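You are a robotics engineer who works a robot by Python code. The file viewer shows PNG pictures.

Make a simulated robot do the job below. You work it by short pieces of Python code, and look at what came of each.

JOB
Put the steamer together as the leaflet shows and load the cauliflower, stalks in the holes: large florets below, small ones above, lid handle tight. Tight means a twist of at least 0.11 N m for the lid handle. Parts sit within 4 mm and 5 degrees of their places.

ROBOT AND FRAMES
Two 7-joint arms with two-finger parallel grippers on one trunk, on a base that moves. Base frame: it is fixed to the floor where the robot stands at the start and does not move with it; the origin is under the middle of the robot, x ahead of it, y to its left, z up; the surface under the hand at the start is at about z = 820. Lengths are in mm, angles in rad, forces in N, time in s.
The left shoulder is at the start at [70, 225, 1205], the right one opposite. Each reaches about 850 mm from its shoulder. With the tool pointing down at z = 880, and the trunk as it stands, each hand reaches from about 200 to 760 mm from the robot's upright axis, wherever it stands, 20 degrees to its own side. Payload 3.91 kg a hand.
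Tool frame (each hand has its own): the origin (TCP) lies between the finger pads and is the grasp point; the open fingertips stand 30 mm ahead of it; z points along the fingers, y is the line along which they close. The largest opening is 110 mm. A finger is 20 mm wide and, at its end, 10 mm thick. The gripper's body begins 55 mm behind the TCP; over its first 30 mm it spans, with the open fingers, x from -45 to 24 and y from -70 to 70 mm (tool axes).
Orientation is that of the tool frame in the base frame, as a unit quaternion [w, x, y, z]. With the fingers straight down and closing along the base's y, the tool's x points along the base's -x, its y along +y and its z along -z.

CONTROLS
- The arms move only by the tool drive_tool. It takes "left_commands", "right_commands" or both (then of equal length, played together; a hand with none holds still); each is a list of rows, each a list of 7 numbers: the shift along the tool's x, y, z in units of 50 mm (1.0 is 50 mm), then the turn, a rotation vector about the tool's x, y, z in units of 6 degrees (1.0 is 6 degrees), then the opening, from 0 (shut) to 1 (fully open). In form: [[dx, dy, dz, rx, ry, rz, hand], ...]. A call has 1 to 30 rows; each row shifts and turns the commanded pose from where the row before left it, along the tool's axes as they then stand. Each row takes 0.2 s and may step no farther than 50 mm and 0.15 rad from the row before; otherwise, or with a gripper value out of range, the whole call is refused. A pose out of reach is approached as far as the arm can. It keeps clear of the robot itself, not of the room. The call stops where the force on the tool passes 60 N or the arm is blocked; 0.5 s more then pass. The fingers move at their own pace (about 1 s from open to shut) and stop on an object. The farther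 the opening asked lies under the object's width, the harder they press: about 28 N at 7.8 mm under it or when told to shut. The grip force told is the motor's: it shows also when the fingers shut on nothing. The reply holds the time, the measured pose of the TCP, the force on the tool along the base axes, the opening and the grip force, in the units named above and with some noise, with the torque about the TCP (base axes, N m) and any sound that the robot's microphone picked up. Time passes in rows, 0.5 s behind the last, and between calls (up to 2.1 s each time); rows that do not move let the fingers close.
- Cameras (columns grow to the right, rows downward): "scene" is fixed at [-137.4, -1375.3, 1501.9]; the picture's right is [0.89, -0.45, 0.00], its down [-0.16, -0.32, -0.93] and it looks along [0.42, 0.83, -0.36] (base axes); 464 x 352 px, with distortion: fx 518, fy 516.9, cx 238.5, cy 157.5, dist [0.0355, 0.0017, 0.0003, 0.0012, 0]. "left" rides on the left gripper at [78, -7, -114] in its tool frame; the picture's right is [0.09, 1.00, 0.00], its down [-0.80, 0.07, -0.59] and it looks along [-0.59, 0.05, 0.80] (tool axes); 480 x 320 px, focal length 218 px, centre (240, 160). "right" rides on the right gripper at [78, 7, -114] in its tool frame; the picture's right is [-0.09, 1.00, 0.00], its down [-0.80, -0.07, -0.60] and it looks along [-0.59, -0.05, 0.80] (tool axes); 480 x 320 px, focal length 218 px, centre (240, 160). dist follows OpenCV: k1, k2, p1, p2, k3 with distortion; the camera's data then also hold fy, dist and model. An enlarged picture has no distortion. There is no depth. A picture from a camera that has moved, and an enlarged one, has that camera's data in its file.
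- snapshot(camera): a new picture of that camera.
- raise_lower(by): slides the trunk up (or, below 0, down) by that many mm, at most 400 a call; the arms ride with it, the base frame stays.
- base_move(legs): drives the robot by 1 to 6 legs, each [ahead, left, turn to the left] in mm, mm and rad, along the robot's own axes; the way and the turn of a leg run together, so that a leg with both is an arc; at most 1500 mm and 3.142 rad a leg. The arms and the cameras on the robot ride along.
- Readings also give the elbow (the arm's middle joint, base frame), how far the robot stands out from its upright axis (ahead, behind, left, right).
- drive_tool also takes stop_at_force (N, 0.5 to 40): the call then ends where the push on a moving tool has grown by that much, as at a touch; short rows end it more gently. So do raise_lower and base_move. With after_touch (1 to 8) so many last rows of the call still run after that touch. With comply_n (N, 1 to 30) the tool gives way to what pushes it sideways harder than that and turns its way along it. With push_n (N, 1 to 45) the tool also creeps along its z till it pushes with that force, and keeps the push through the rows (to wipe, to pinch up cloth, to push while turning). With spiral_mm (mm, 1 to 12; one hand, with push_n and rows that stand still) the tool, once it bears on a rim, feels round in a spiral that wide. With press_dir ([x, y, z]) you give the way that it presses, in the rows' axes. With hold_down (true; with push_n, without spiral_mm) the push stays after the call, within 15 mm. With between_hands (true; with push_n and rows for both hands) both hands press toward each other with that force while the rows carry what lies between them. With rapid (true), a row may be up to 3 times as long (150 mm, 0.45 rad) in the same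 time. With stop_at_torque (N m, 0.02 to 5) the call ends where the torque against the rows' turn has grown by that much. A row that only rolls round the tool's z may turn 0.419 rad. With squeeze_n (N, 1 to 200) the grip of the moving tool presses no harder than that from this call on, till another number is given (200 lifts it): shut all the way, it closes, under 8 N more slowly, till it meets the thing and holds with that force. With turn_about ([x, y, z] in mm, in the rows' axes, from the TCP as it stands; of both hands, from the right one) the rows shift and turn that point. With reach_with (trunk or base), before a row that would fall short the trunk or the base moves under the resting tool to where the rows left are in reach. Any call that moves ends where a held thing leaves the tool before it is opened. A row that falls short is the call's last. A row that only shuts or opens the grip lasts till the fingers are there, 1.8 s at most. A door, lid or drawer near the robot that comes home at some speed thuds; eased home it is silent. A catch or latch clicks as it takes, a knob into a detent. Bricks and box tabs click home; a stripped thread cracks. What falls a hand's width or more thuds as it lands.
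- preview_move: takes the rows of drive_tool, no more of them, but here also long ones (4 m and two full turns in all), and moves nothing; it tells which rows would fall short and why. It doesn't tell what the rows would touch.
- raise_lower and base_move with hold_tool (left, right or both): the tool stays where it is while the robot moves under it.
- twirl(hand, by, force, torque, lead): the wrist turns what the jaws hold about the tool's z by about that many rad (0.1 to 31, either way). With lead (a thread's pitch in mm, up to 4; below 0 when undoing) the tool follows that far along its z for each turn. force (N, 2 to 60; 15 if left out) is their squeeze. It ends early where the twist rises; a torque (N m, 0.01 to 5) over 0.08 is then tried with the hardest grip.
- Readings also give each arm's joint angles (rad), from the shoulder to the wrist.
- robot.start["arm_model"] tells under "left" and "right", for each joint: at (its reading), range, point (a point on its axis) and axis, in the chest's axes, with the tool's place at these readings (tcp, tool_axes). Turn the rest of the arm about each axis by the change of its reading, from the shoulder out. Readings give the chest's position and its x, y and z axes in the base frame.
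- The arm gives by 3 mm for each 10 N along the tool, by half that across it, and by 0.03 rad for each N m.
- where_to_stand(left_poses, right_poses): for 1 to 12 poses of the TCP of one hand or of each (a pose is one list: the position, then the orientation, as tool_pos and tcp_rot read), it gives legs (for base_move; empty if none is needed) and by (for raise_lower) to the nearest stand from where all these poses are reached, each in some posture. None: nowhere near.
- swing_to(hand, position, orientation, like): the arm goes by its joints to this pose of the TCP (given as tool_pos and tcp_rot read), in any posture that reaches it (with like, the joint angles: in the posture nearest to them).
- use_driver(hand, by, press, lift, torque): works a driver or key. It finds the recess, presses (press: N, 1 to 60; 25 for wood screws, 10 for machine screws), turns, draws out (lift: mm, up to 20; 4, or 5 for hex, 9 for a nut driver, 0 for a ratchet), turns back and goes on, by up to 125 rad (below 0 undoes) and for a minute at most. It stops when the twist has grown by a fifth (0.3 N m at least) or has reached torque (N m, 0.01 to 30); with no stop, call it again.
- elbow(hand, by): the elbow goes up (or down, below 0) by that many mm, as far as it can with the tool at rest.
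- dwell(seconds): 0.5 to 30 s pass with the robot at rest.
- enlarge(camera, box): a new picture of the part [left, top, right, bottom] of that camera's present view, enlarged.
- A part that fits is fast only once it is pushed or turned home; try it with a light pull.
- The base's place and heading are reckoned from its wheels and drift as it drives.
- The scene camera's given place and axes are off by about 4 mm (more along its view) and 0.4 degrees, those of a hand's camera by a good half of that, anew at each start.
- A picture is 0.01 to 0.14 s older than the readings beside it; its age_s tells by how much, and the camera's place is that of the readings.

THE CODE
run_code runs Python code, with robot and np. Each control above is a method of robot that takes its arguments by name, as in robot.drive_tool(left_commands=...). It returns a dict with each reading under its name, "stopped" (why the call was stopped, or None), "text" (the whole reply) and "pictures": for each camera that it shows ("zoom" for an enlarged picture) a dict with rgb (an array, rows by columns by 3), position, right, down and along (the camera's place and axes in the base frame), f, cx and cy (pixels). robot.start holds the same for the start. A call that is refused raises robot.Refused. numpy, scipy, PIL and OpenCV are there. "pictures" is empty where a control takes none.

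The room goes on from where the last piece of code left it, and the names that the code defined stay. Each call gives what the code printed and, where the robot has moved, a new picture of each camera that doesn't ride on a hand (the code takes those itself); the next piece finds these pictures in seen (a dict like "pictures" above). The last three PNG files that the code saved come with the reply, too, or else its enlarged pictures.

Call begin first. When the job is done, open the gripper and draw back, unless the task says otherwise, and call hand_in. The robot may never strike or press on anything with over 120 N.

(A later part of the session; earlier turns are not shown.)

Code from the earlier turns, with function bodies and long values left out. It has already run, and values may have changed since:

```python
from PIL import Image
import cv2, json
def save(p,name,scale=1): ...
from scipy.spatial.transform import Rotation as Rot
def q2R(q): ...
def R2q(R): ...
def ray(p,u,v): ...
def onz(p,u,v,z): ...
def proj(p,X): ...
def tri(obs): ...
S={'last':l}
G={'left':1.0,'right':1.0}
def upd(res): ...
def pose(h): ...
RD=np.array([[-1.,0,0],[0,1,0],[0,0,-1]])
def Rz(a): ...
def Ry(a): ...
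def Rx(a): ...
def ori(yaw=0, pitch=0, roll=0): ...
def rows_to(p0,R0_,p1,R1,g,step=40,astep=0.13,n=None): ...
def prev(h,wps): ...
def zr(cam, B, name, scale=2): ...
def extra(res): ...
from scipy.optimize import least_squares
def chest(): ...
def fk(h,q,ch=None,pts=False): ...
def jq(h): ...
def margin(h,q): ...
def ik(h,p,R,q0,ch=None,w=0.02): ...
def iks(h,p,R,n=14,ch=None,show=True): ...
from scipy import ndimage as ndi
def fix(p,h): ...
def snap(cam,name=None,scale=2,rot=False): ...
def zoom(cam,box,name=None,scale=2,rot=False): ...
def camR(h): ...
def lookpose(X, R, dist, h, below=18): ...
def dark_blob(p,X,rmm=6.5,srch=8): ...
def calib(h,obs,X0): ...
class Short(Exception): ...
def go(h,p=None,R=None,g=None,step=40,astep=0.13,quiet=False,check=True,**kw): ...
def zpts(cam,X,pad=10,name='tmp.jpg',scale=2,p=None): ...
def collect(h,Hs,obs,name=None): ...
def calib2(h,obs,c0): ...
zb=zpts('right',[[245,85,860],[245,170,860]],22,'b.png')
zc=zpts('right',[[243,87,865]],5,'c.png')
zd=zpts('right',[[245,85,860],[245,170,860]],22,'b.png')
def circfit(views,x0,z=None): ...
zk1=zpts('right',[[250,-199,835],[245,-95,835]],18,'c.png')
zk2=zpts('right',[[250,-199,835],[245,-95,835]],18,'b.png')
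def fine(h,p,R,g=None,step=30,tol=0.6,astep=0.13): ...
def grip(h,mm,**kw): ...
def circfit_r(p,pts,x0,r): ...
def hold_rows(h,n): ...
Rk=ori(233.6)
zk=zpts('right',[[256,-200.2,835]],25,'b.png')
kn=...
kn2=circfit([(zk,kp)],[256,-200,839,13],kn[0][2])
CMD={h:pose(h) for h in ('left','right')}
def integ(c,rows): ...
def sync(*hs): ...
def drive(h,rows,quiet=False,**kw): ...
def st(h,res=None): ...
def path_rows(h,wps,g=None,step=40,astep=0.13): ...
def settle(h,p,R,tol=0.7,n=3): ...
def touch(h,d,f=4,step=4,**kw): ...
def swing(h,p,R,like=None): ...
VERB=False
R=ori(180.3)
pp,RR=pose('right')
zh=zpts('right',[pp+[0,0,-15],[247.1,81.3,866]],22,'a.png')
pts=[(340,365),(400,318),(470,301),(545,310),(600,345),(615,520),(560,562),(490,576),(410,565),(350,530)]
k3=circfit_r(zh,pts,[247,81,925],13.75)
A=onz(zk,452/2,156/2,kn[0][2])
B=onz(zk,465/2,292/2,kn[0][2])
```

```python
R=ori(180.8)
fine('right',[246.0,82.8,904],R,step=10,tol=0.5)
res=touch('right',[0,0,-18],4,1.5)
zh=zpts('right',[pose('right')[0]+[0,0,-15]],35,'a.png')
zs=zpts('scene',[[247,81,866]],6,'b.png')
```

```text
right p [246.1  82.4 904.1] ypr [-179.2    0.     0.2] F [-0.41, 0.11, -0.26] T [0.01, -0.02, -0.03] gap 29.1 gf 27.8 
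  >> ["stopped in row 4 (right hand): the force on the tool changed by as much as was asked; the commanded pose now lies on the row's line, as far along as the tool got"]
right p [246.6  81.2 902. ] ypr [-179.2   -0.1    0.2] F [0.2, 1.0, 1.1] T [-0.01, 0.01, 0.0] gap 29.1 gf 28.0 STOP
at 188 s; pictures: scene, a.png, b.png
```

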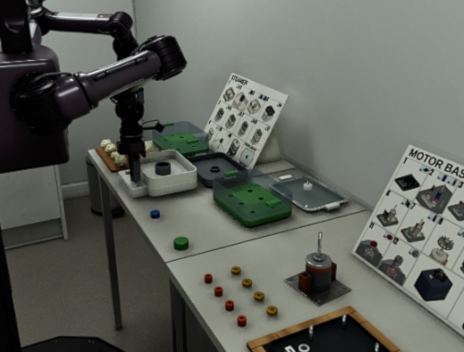

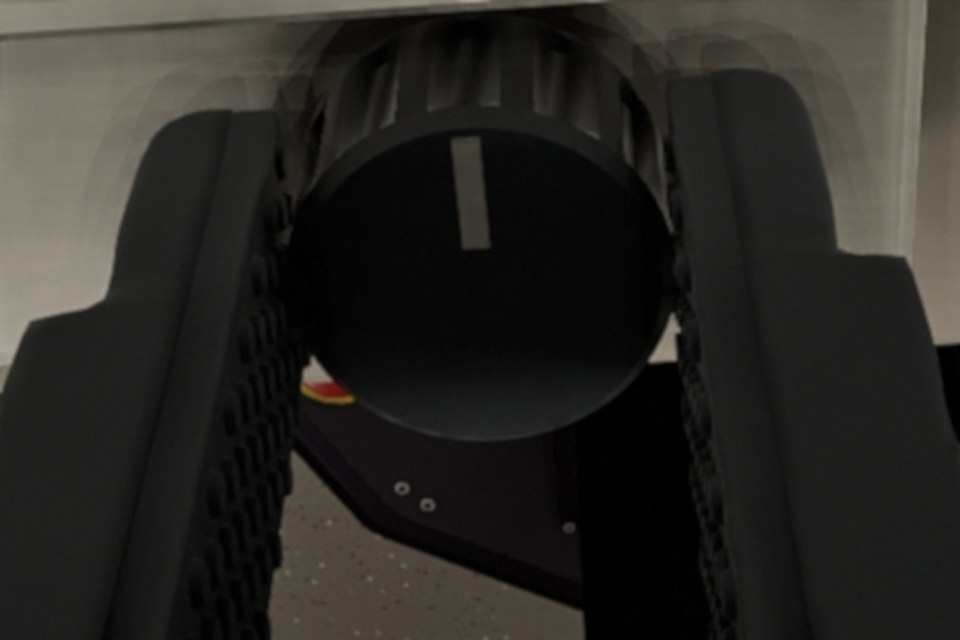

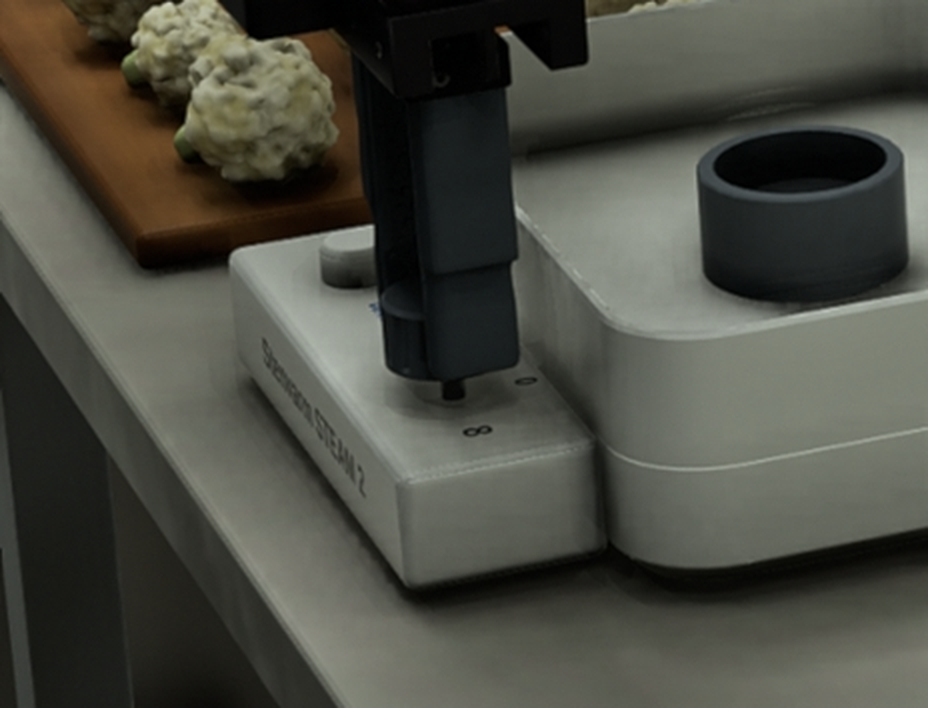

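```python
res=drive('right',hold_rows('right',10),push_n=15,spiral_mm=3)
print(extra(res))
zs=zpts('scene',[[247,81,866]],6,'b.png')
```

```text
>> ['the right tool went since the first touch: [1.8, 1.3, -10.6]', 'heard: snap', 'stopped in row 10 (right hand): it sank and bears again, or is held from two sides; the commanded pose is now the measured one']
right p [246.6  83.1 889.5] ypr [-179.2    0.1   -0.1] F [0.22, 0.0, 7.18] T [0.05, 0.0, -0.02] gap 29.1 gf 28.3 STOP
["right joints allow a turn about the tool's z of: [2.793, -2.618]", 'the right tool went since the first touch: [1.8, 1.3, -10.6]', 'heard: snap', 'stopped in row 10 (right hand): it sank and bears again, or is held from two sides; the commanded pose is now the measured one']
at 193 s; pictures: scene, b.png
```

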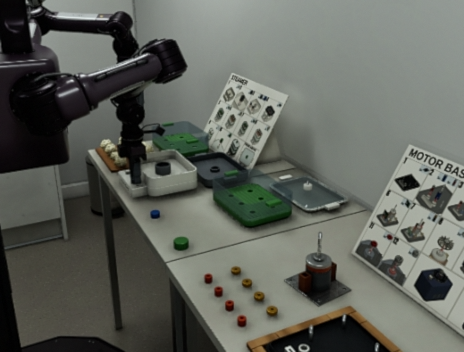

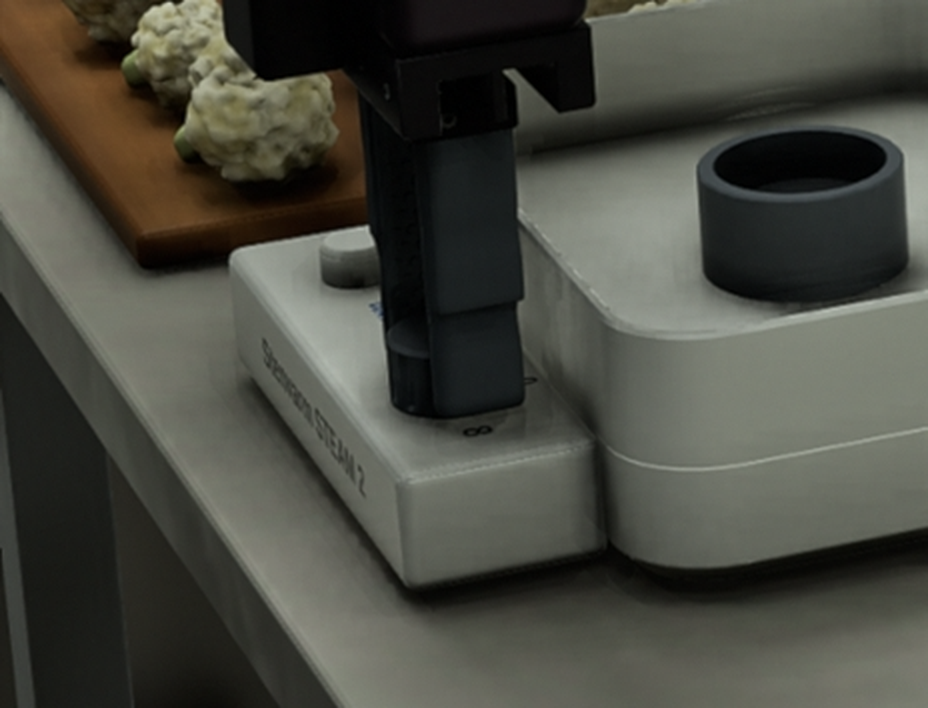

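```python
res=drive('right',hold_rows('right',5),push_n=15)
p,_=pose('right')
grip('right',50)
sync('right'); print(CMD['right'][0])
go('right',[246.6,83,950],R,step=20)
upd(robot.dwell(seconds=0.5)); sync('right')
zh=zpts('right',[[247,82,870],[247,166,866]],20,'a.png')
zn=zh
go('right',[250.9,-98.7,950],ori(180),quiet=True)
fine('right',[250.9,-98.7,893],ori(180),g=50/110,step=20)
zk=zpts('right',[[250.9,-98.7,835]],25,'b.png')
```

```text
right p [246.6  83.1 889.5] ypr [-179.2    0.1   -0.1] F [-1.74, -1.35, 13.52] T [0.03, 0.04, -0.02] gap 29.1 gf 28.4 
right p [246.5  83.2 889.6] ypr [-179.2    0.1   -0.1] F [-0.15, -0.74, -0.86] T [0.0, 0.01, 0.02] gap 50.2 gf 0.1 
[246.5  83.2 889.6]
right p [247.4  81.1 946.6] ypr [-179.2    0.1   -0.1] F [-0.9, 1.0, 0.0] T [-0.02, -0.02, 0.01] gap 50.2 gf 0.0 
right p [252.5 -98.8 892.3] ypr [-179.8   -0.1    0. ] F [-0.18, 0.34, 0.05] T [-0.01, 0.01, -0.01] gap 50.2 gf 0.1
at 204 s; pictures: scene, a.png, b.png
```

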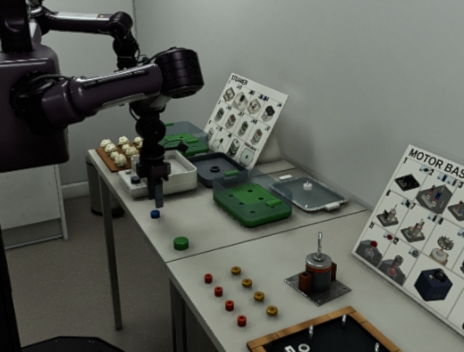

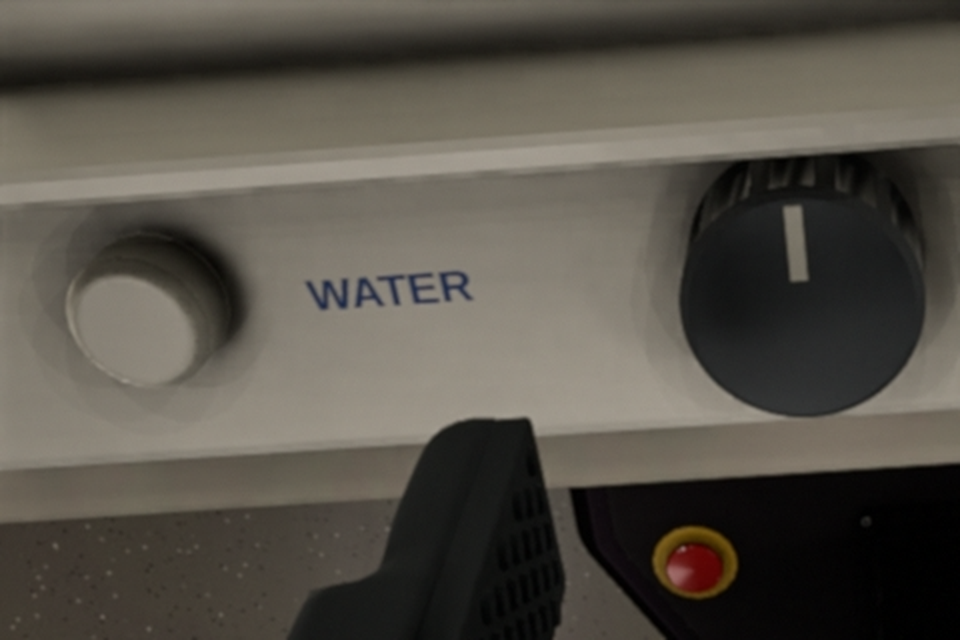

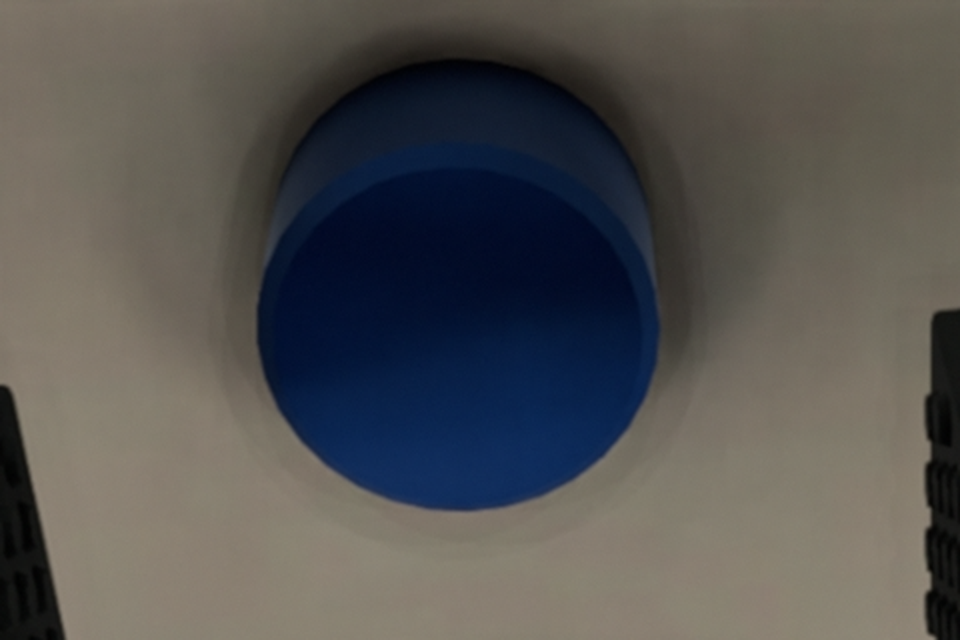

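```python
bp=[(273,335),(320,225),(455,168),(590,220),(643,335),(590,460),(465,508),(330,460)]
b2=circfit([(zk,bp),(zk1,[(412,517),(460,474),(511,520),(462,568)]),(zk2,[(54,352),(130,289),(221,365),(148,430)])],[251,-98,837,11]); print(b2)
b3=circfit([(zk,bp)],[251,-98,837,11],b2[0][2]); print(b3)
print('neck',onz(zn,135/2,327/2,865.5), tri([(zd,406/2,515/2),(zb,741/2,480/2),(zn,135/2,327/2)]))
R=ori(180)
fine('right',[b3[0][0],b3[0][1],853],R,step=12)
grip('right',0); pk0=pose('right')
go('right',[251,-98.7,950],R,step=25,quiet=True)
go('right',[247,166,955],R,quiet=True)
fine('right',[246.5,167,945],R,step=15)
pp,RR=pose('right')
zh=zpts('right',[pp+[0,0,-15],[247.3,166,866]],22,'a.png')
```

```text
(array([249.89, -97.39, 835.72,  12.46]), 0.5)
(array([249.9 , -97.08, 835.72,  12.27]), 0.04)
neck [248.06 167.75 865.5 ] (array([247.5 , 167.09, 864.5 ]), [0.67, 0.6, 1.08])
right p [249.  -97.3 852.7] ypr [-180.    -0.3   -0.1] F [-0.14, 0.33, -0.31] T [-0.04, 0.01, 0.0] gap 50.2 gf 0.1 
right p [250.3 -97.4 852.5] ypr [179.9  -0.1  -0. ] F [0.02, 0.05, 0.11] T [0.02, 0.01, -0.01] gap 25.8 gf 28.3 
right p [246.4 166.9 945.5] ypr [179.9   0.2   0. ] F [0.29, -0.01, 0.1] T [0.01, 0.01, -0.01] gap 25.8 gf 27.9
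at 217 s; pictures: scene, a.png
```

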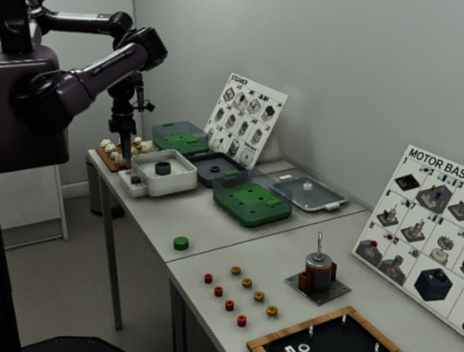

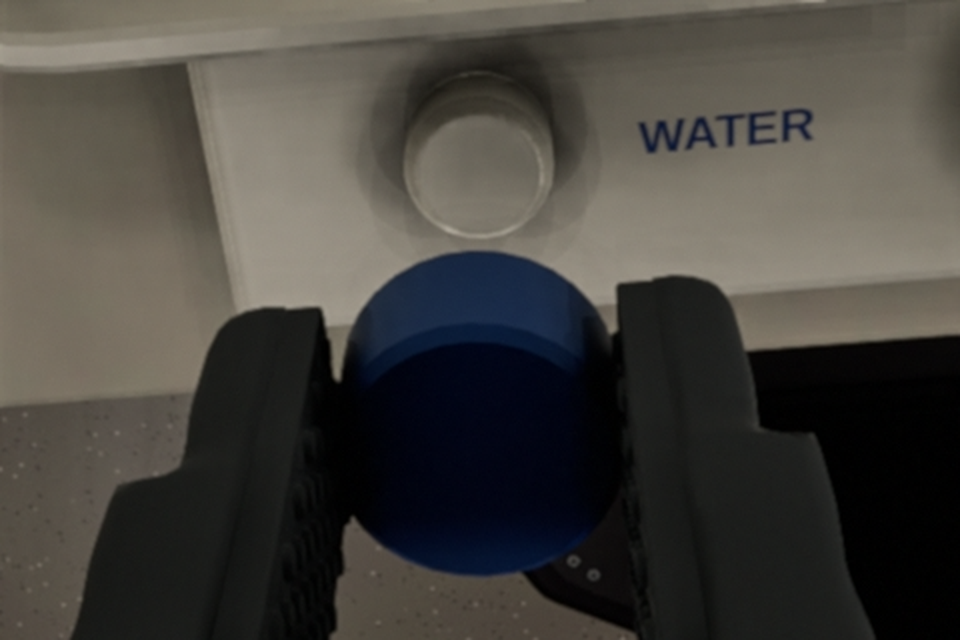

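```python
k3=circfit_r(zh,[(365,390),(410,355),(475,342),(540,353),(580,378),(590,530),(540,565),(480,575),(410,560),(365,525)],[247,166,928],12.27); print(k3,k3[0]-pp)
nk=circfit([(zh,[(414,175),(478,116),(541,175),(478,234)])],[247,166,865,8],865.0); print(nk)
d=nk[0][:2]-k3[0][:2]; print(d)
tgt=np.array([pp[0]+d[0],pp[1]+d[1],903])
fine('right',tgt,R,step=10,tol=0.5)
res=touch('right',[0,0,-18],4,1.5)
```

```text
(array([246.53, 166.46, 929.47]), 0.07) [  0.13  -0.44 -16.03]
(array([246.37, 167.15, 865.  ,   7.5 ]), 0.07)
[-0.16  0.7 ]
right p [247.3 167.8 902.4] ypr [-179.8   -0.1    0.3] F [0.04, 0.43, 0.13] T [0.0, -0.02, 0.01] gap 25.8 gf 28.4 
  >> ["stopped in row 12 (right hand): the force on the tool changed by as much as was asked; the commanded pose now lies on the row's line, as far along as the tool got"]
right p [248.4 166.8 889.9] ypr [-179.8   -0.1    0.3] F [0.8, 0.1, -0.2] T [-0.01, -0.01, -0.01] gap 25.8 gf 28.3 STOP
at 225 s; pictures: scene
```

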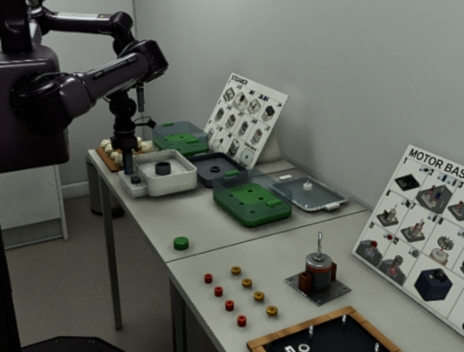

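```python
res=drive('right',hold_rows('right',10),push_n=15)
zs=zpts('scene',[[247,166,866]],6,'b.png')
```

```text
>> ['heard: snap']
right p [248.2 166.8 889.5] ypr [-179.8   -0.1    0.1] F [-0.79, -1.92, 14.21] T [-0.03, 0.06, 0.03] gap 25.8 gf 27.6
at 227 s; pictures: scene, b.png
```

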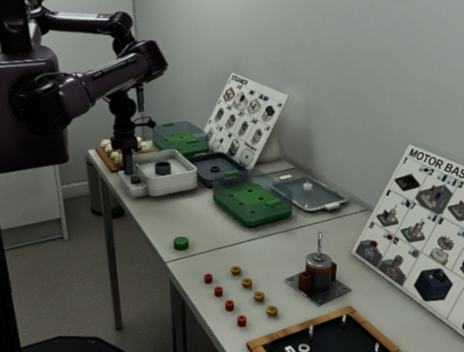

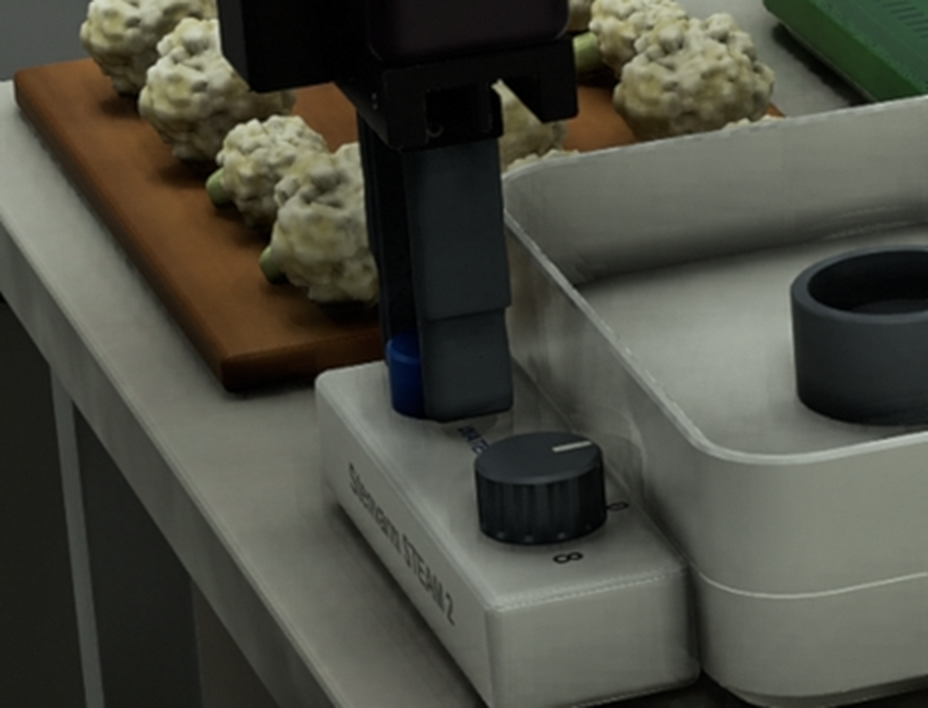

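```python
grip('right',45); sync('right')
go('right',[248,166.5,990],R,step=20,quiet=True)
go('right',[300,-250,1000],ori(150),g=1.0)
sync('left')
go('left',[350,200,1040],ori(180),quiet=True)
go('left',[320,122,1050],ori(180,-8))
upd(robot.dwell(seconds=0.5))
vb1=zpts('left',[[270,10,895],[270,235,895],[435,10,895],[435,235,895]],8,'a.png')
go('left',[490,110,1020],ori(180,-8))
upd(robot.dwell(seconds=0.5))
vt1=zpts('left',[[440,-25,855],[440,245,855],[612,-25,855],[612,245,855]],8,'b.png')
vt1c=zpts('left',[[527,110,845]],8,'c.png')
```

```text
right p [247.  167.5 891. ] ypr [-179.8    0.     0.1] F [0.82, 0.68, -0.41] T [0.01, 0.02, 0.0] gap 44.8 gf 0.1 
right p [ 301.5 -251.   993.2] ypr [150.1  -0.1  -0.3] F [-0.2, 0.0, -0.7] T [-0.04, 0.01, 0.01] gap 110.1 gf 0.1 
left p [ 321.4  126.  1050.2] ypr [-179.8   -8.    -0.2] F [0.5, 0.1, 0.0] T [-0.03, 0.0, 0.0] gap 110.1 gf 0.0 
left p [ 489.6  112.2 1023.3] ypr [-179.8   -8.3   -0.1] F [0.3, 0.6, 0.2] T [0.03, -0.01, -0.01] gap 110.1 gf 0.2
at 239 s; pictures: scene, a.png, b.png, c.png
```

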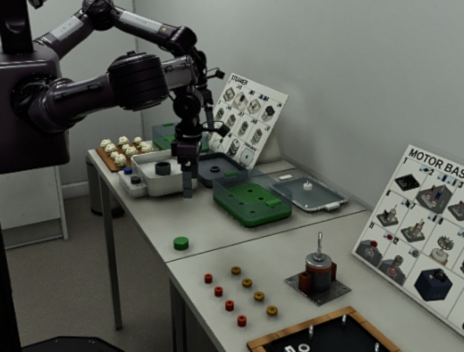

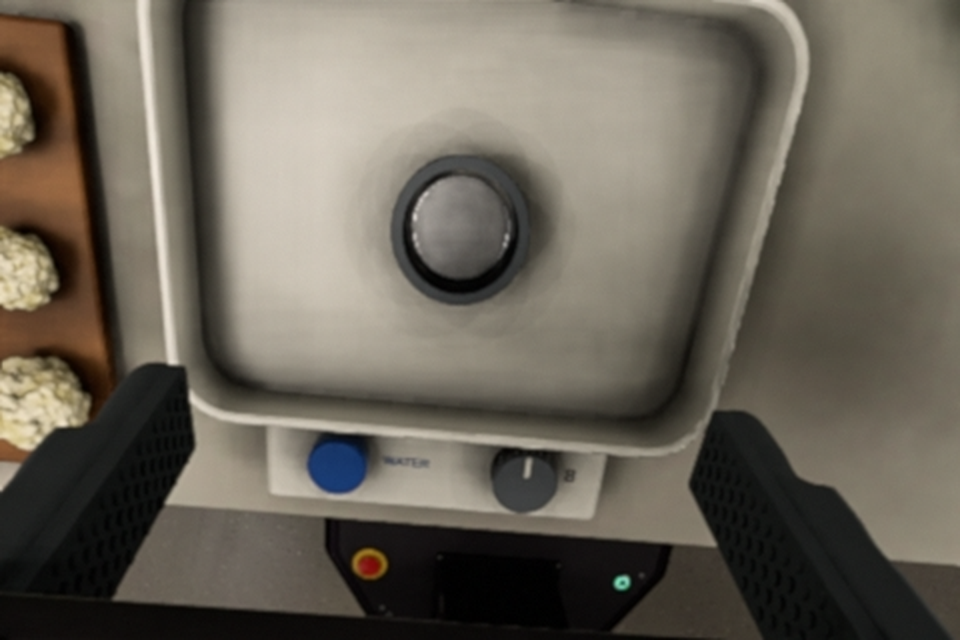

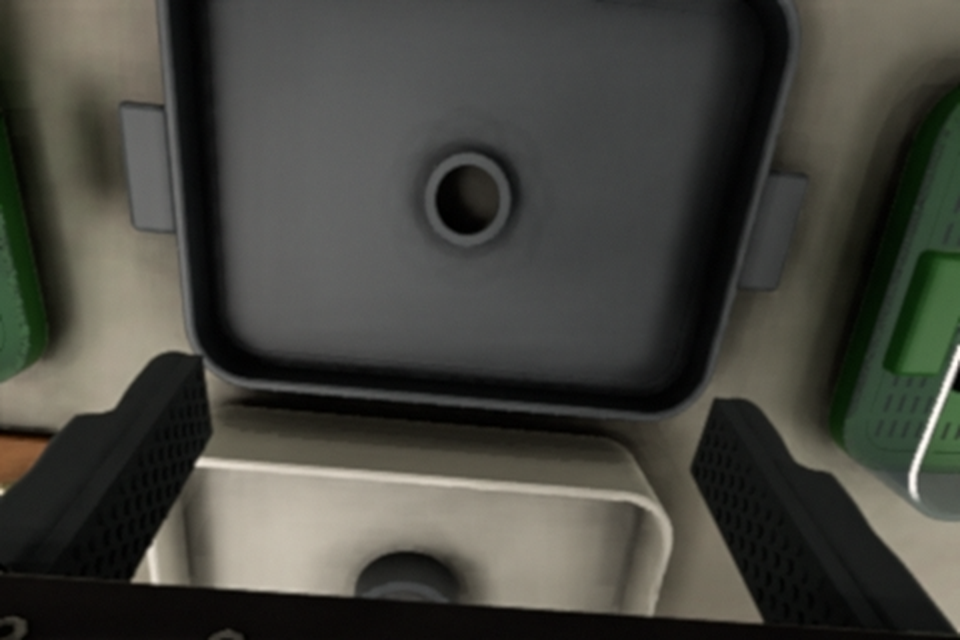

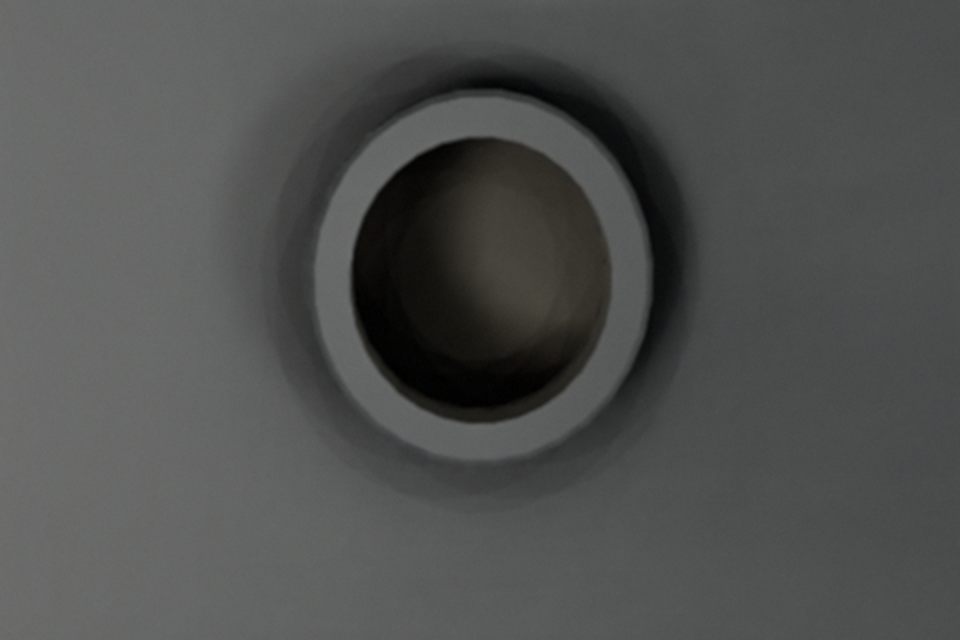

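```python
def view(h,pts,name='tmp.jpg',pad=8):
    upd(robot.dwell(seconds=0.5)); return zpts(h,pts,pad,name)
TB=[[270,10,895],[270,235,895],[435,10,895],[435,235,895]]; TT=[[440,-25,855],[440,245,855],[612,-25,855],[612,245,855]]
go('left',[500,130,1040],ori(270,0),quiet=True)
vt2=view('left',TT); vt2c=zpts('left',[[527,110,845]],8,'c.png')
go('left',[351,150,1080],ori(270,0),quiet=True)
vb2=view('left',TB)
go('left',[345,122,1060],ori(345,0),quiet=True)
vb3=view('left',TB)
def rrect(x,n=14,corners=True):
    cx,cy,z,yaw,a,b,r=x; P=[];N=[]
    for s in (1,-1):
        for t in np.linspace(-(b-r),b-r,n): P.append([s*a,t]); N.append([s,0])
        for t in np.linspace(-(a-r),a-r,n): P.append([t,s*b]); N.append([0,s])
    if corners:
        for sx in (1,-1):
            for sy in (1,-1):
                for th in np.radians([22,45,68]): d=np.array([sx*np.cos(th),sy*np.sin(th)]); P.append(np.array([sx*(a-r),sy*(b-r)])+r*d); N.append(d)
    P=np.c_[np.array(P),np.zeros(len(P))]@Rz(yaw).T+[cx,cy,z]; N=np.c_[np.array(N),np.zeros(len(N))]@Rz(yaw).T
    return P,N
def sd_rrect(x,P):
    cx,cy,z,yaw,a,b,r=x; q=np.abs(((P-[cx,cy,z])@Rz(yaw))[:,:2])-[a-r,b-r]
    return np.linalg.norm(np.maximum(q,0),axis=1)+np.minimum(q.max(1),0)-r
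def rays(p,uv):
    d=p['along']+np.outer((uv[:,0]-p['cx'])/p['f'],p['right'])+np.outer((uv[:,1]-p['cy'])/p.get('fy',p['f']),p['down']); return d
def onzs(p,uv,z):
    d=rays(p,uv); return p['position']+d*((z-p['position'][2])/d[:,2])[:,None]
def lum(im): return im.astype(float).mean(2)
def fit_rr(views,x0,mode,free=(0,1,2,3,4,5,6),srch=(7,4,2.5),chan=lum,thr=4,name=None,sel=None):
    x=np.array(x0,float); free=list(free)
    for S_ in srch:
        obs=[]
        for p in views:
            g=ndi.gaussian_filter(chan(p['rgb']),0.6); P,N=rrect(x); ts=np.arange(-S_-3,S_+3.01,0.25); uvs=[]
            for Pi,Ni in zip(P,N):
                if sel is not None and not sel(p,Pi,Ni): continue
                uv=proj(p,Pi+ts[:,None]*Ni)
                if uv.min()<2 or uv[:,0].max()>g.shape[1]-2 or uv[:,1].max()>g.shape[0]-2: continue
                v=ndi.map_coordinates(g,[uv[:,1]-.5,uv[:,0]-.5],order=1); k=np.arange(12,len(ts)-12)
                if mode=='ridge': sc=np.minimum(v[k]-v[k-11],v[k]-v[k+11])
                elif mode=='up': sc=v[k+4]-v[k-4]
                else: sc=v[k-4]-v[k+4]
                j=sc.argmax()
                if sc[j]>thr: uvs.append(uv[k[j]])
            obs.append((p,np.array(uvs).reshape(-1,2)))
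        def f(y):
            xx=x.copy(); xx[free]=y; return np.concatenate([sd_rrect(xx,onzs(p,uv,xx[2])) for p,uv in obs])
        s=least_squares(f,x[free],loss='cauchy',f_scale=0.6); x[free]=s.x
    print('rr',x,'n',[len(o[1]) for o in obs],'med',np.median(np.abs(s.fun)).round(2))
    if name:
        ims=[]
        for p,uv in obs:
            im=cv2.resize(p['rgb'],None,fx=1.5,fy=1.5,interpolation=cv2.INTER_CUBIC)
            for u,v in proj(p,rrect(x)[0]): cv2.circle(im,(int(u*1.5),int(v*1.5)),1,(255,0,0),-1)
            for u,v in uv: cv2.circle(im,(int(u*1.5),int(v*1.5)),1,(0,255,255),-1)
            ims.append(im)
        Image.fromarray(np.hstack(ims)).save(name)
    return x
XB=fit_rr([vb1,vb2,vb3],[351,122,895,0,80,110,22],'ridge',name='a.png')
XT=fit_rr([vt1,vt2],[527,110,855,-2,79,109,20],'up',name='b.png')
```

```text
rr [351.58 122.9  886.36   0.08  77.66 108.02  21.91] n [49, 50, 58] med 0.28
rr [529.87 109.86 853.82   0.32  75.36 105.91  21.13] n [48, 50] med 0.19
at 249 s; pictures: scene, c.png, b.png
```

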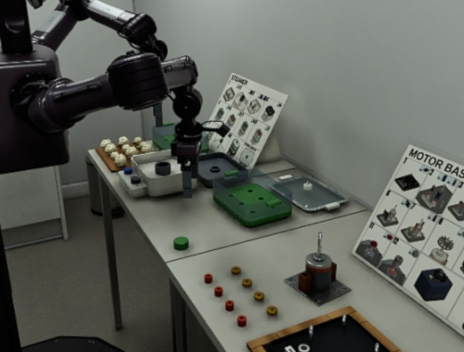

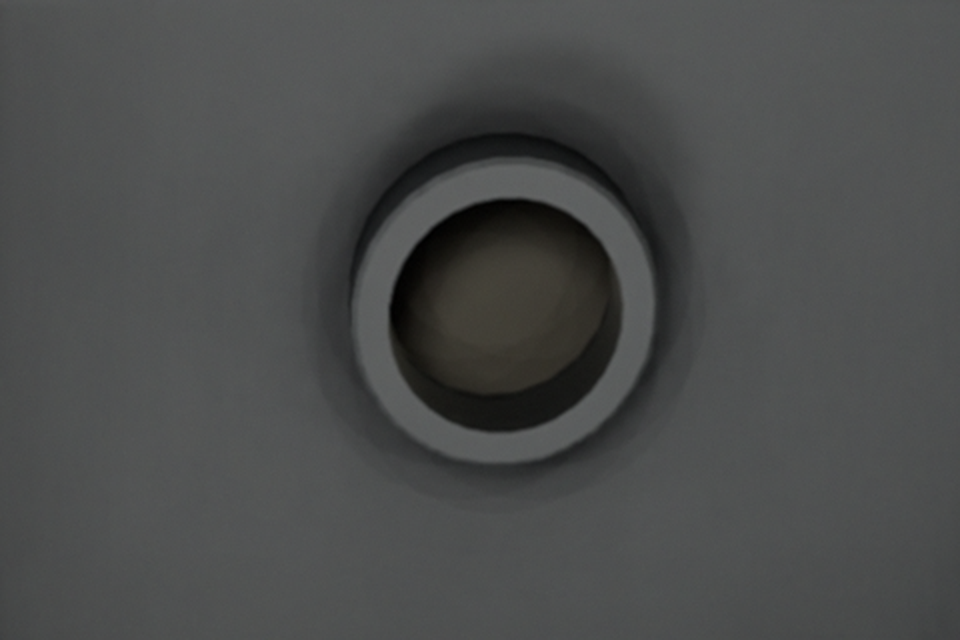

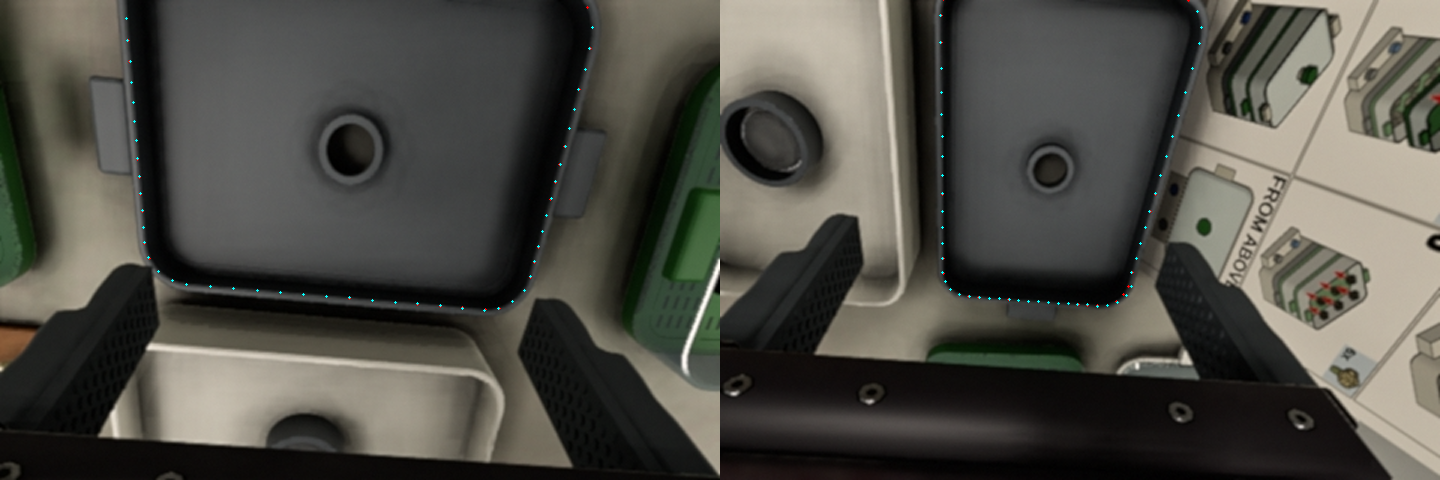

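```python
ch=circfit([(vt1c,[(351,275),(482,137),(611,280),(478,423),(390,180),(570,382)]),(vt2c,[(390,317),(510,198),(622,310),(500,432)])],[530,110,845,12]); print(ch)
print(circfit([(vt1c,[(315,275),(482,93),(650,280),(478,460)]),(vt2c,[(355,317),(510,160),(655,310),(500,463)])],[530,110,845,15],ch[0][2]))
print('inner bottom',circfit_r(vt2c,[(394,330),(440,382),(495,395),(560,372),(603,320)],[530,110,830],ch[0][3]))
zs=zoom('scene',[180,140,260,200],'a.png')
print('outer bottom',circfit_r(vt2c,[(510,133),(420,163),(595,168)],[530,110,830],16))
```

```text
(array([530.04, 110.01, 842.95,  12.74]), 0.12)
(array([530.01, 109.98, 842.95,  16.45]), 0.2)
inner bottom (array([529.64, 110.67, 833.13]), 0.06)
outer bottom (array([531.47, 106.9 , 817.42]), 0.0)
at 249 s; pictures: a.png
```

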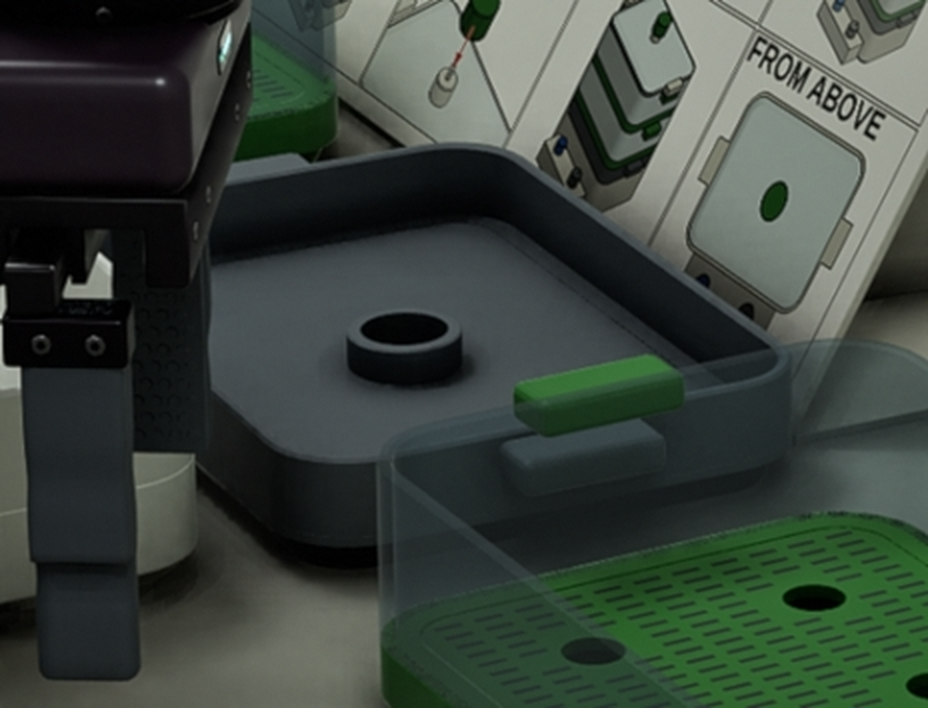

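```python
R=ori(270)
go('left',[440,110,1000],R,g=55/110,quiet=True)
go('left',[530,110,910],R,quiet=True)
fine('left',[530,110,874],R,step=12)
touch('left',[0,0,-16],3,1.5)
p,_=pose('left')
fine('left',[530,110,p[2]+0.8],R,tol=0.8)
grip('left',0); pk0=pose('left')
snap('left','a.png');
```

```text
left p [529.4 111.1 873.2] ypr [-89.8  -0.1   0.1] F [0.24, 0.44, -0.22] T [-0.03, 0.01, -0.02] gap 54.6 gf 0.1 
  >> ["stopped in row 10 (left hand): the force on the tool changed by as much as was asked; the commanded pose now lies on the row's line, as far along as the tool got"]
left p [531.2 110.5 863.5] ypr [-90.   -0.1   0.1] F [0.1, 0.0, 0.1] T [-0.01, 0.01, 0.02] gap 54.6 gf 0.0 STOP
left p [529.7 110.8 865.8] ypr [-90.    0.4   0.2] F [-0.19, 0.15, -0.07] T [-0.02, 0.03, 0.01] gap 54.6 gf 0.1 
left p [529.4 110.6 866.1] ypr [-90.    0.2   0. ] F [-0.11, 0.03, 0.6] T [-0.07, 0.22, -0.03] gap 33.3 gf 28.3
at 267 s; pictures: scene, a.png
```

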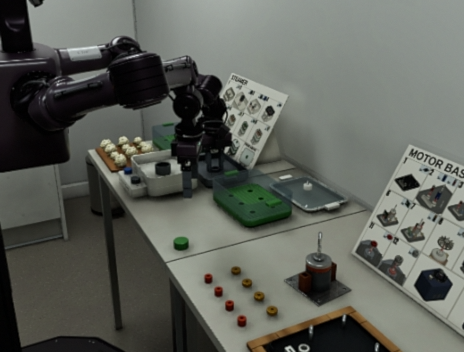

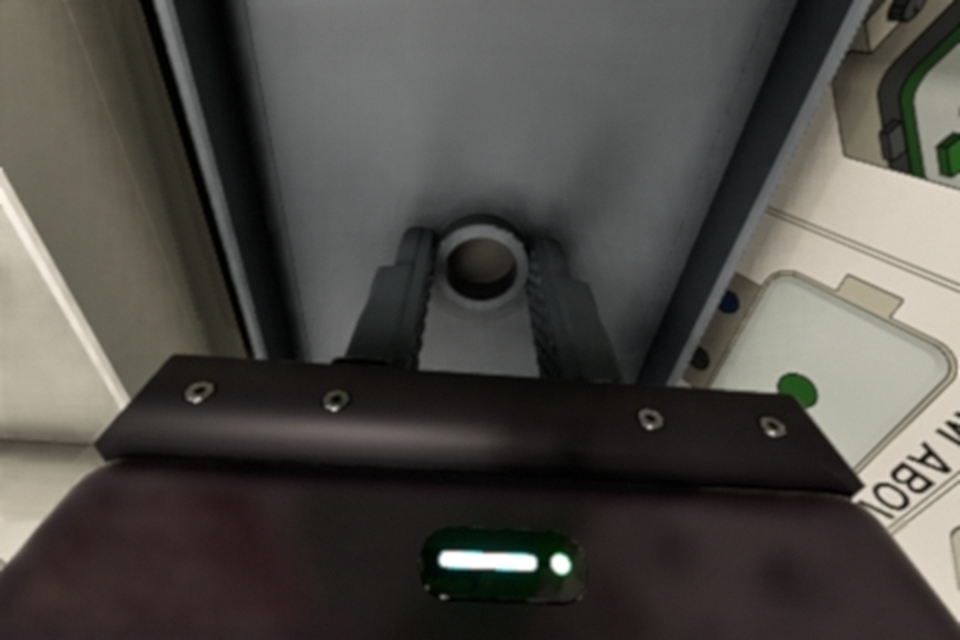

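```python
v0=snap('left')
go('left',[529,110.6,882],R,step=4)
upd(robot.dwell(seconds=1)); st('left')
v1=snap('left','a.png')
zs=zoom('scene',[180,130,260,190],'b.png')
```

```text
left p [528.8 111.3 879.5] ypr [-90.    0.2   0. ] F [-0.1, 0.2, -1.8] T [0.02, 0.02, 0.03] gap 33.3 gf 28.0 
left p [528.9 111.3 879.3] ypr [-90.    0.2   0. ] F [-0.08, 0.16, -1.44] T [-0.01, 0.01, 0.03] gap 33.3 gf 28.6
at 269 s; pictures: scene, a.png, b.png
```

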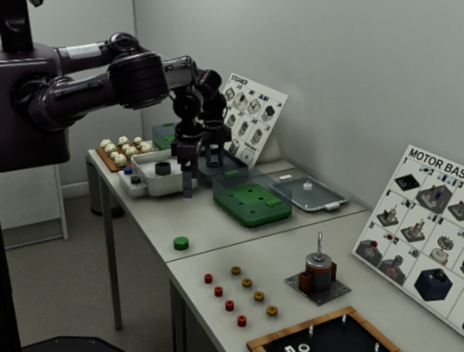

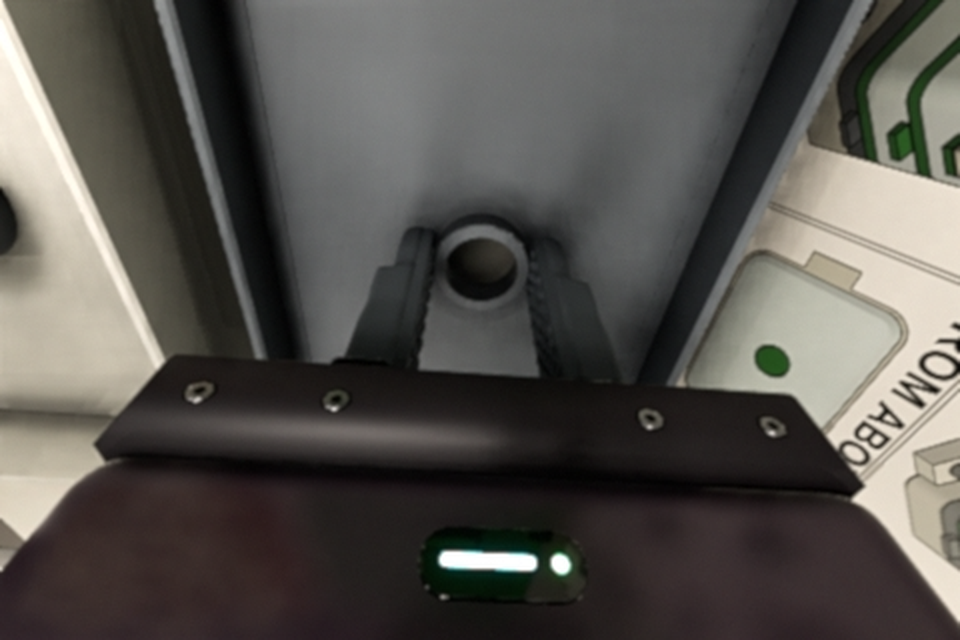

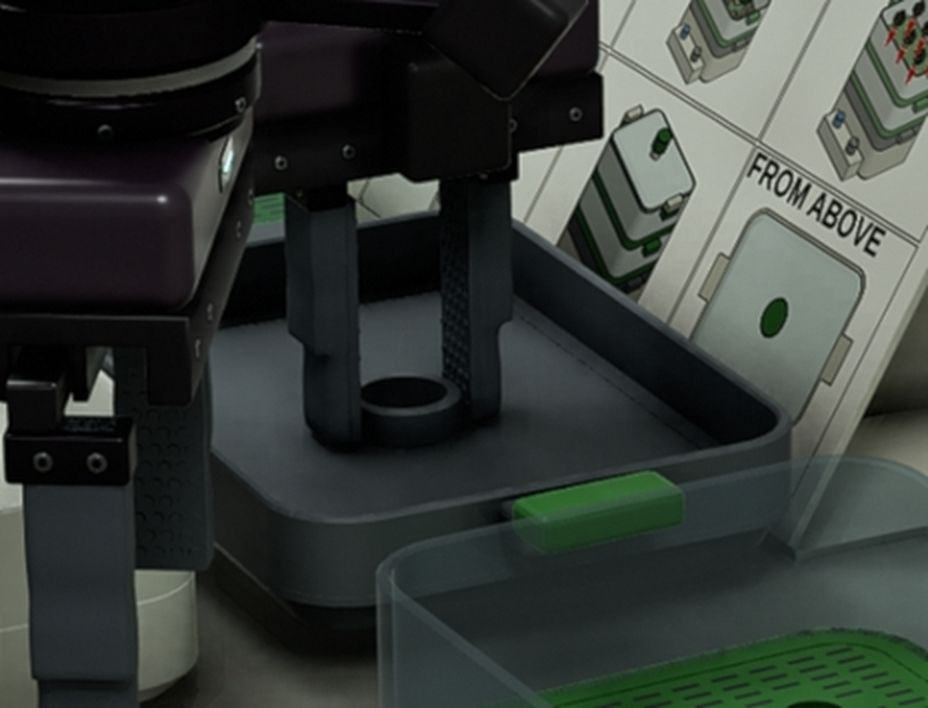

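```python
go('left',[527,111,965],R,step=15,quiet=True)
R=ori(269.8)
go('left',[351.6,123.5,965],R,step=20,quiet=True)
fine('left',[351.6,123.5,940],R,step=8)
v1=snap('left','a.png')
zs=zpts('scene',[[270,12,886],[432,12,886],[270,232,900]],6,'b.png')
pp,RR=pose('left')
x=fit_rr([v1],[pp[0],pp[1]-0.6,pp[2]-12.3,0,75.4,105.9,21],'up',free=(0,3),srch=(3,2)); print(x[:3]-pp)
zc_=zpts('left',[pp+[0,0,-23]],22,'c.png')
```

```text
left p [353.  123.8 939.6] ypr [-90.5   0.2  -0.2] F [-0.11, 0.6, -1.72] T [0.02, 0.0, 0.0] gap 33.3 gf 28.0 
rr [354.44 123.2  927.3   -0.09  75.4  105.9   21.  ] n [18] med 0.36
[  1.44  -0.6  -12.3 ]
at 278 s; pictures: scene, a.png, b.png, c.png
```

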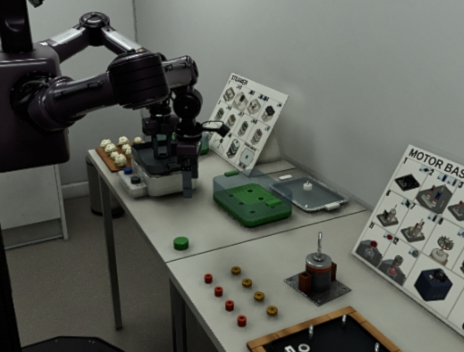

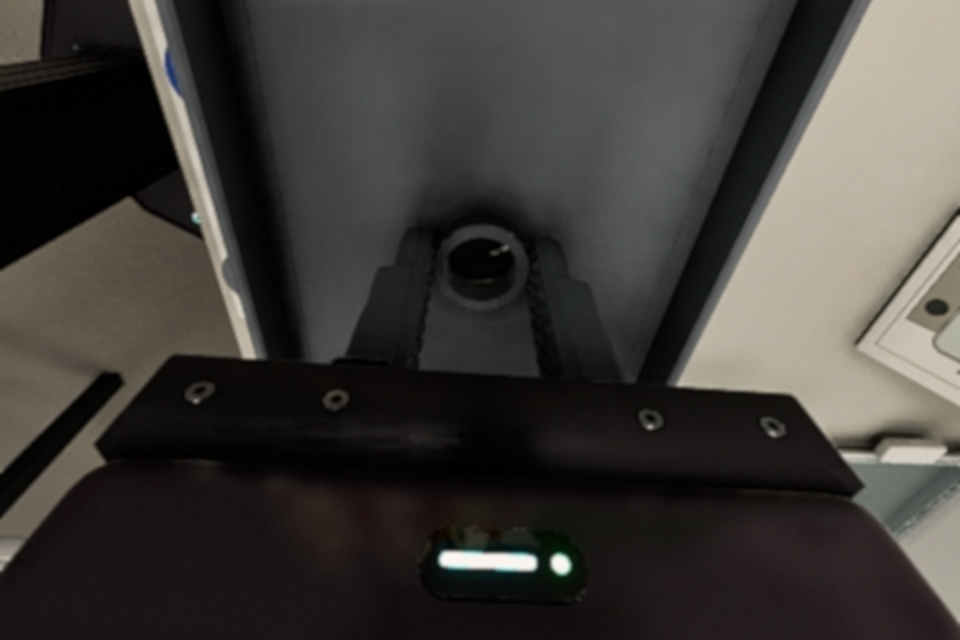

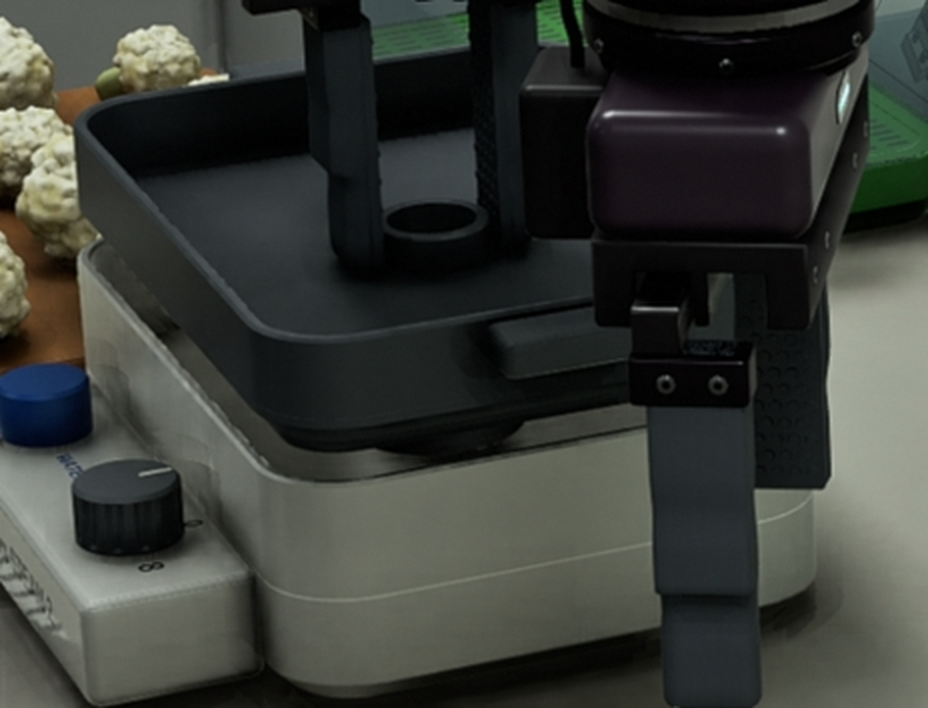

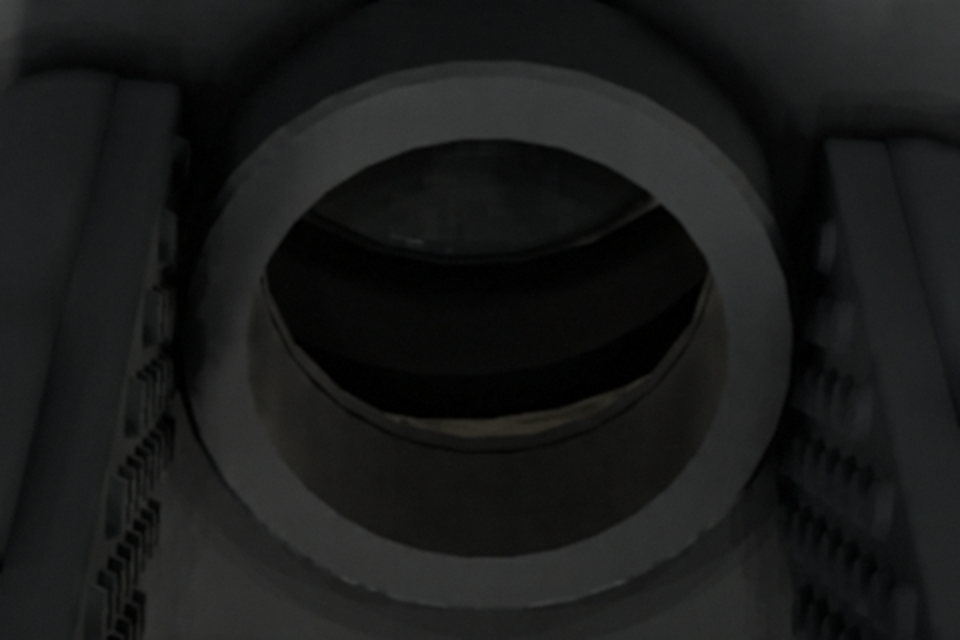

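```python
k=circfit_r(zc_,[(247,350),(300,215),(490,139),(660,203),(727,350),(670,490),(495,557),(310,490)],[352,123,917],12.74); print(k,k[0]-pp)
fine('left',[351.0,123.2,936],R,step=5,tol=0.5)
touch('left',[0,0,-18],4,1.5)
zs=zpts('scene',[[270,12,886],[432,12,886],[270,232,900]],6,'b.png')
```

```text
(array([353.47, 122.83, 918.78]), 0.09) [  0.47  -0.97 -20.82]
left p [350.8 123.3 935.3] ypr [-90.1  -0.1   0.2] F [0.21, 0.26, -1.13] T [-0.02, -0.01, 0.01] gap 33.3 gf 27.7 
  >> ["stopped in row 11 (left hand): the force on the tool changed by as much as was asked; the commanded pose now lies on the row's line, as far along as the tool got"]
left p [351.1 124.6 923.8] ypr [-90.1  -0.    0.2] F [0.1, 0.2, 0.0] T [-0.06, 0.0, 0.01] gap 33.3 gf 27.8 STOP
at 285 s; pictures: scene, b.png
```

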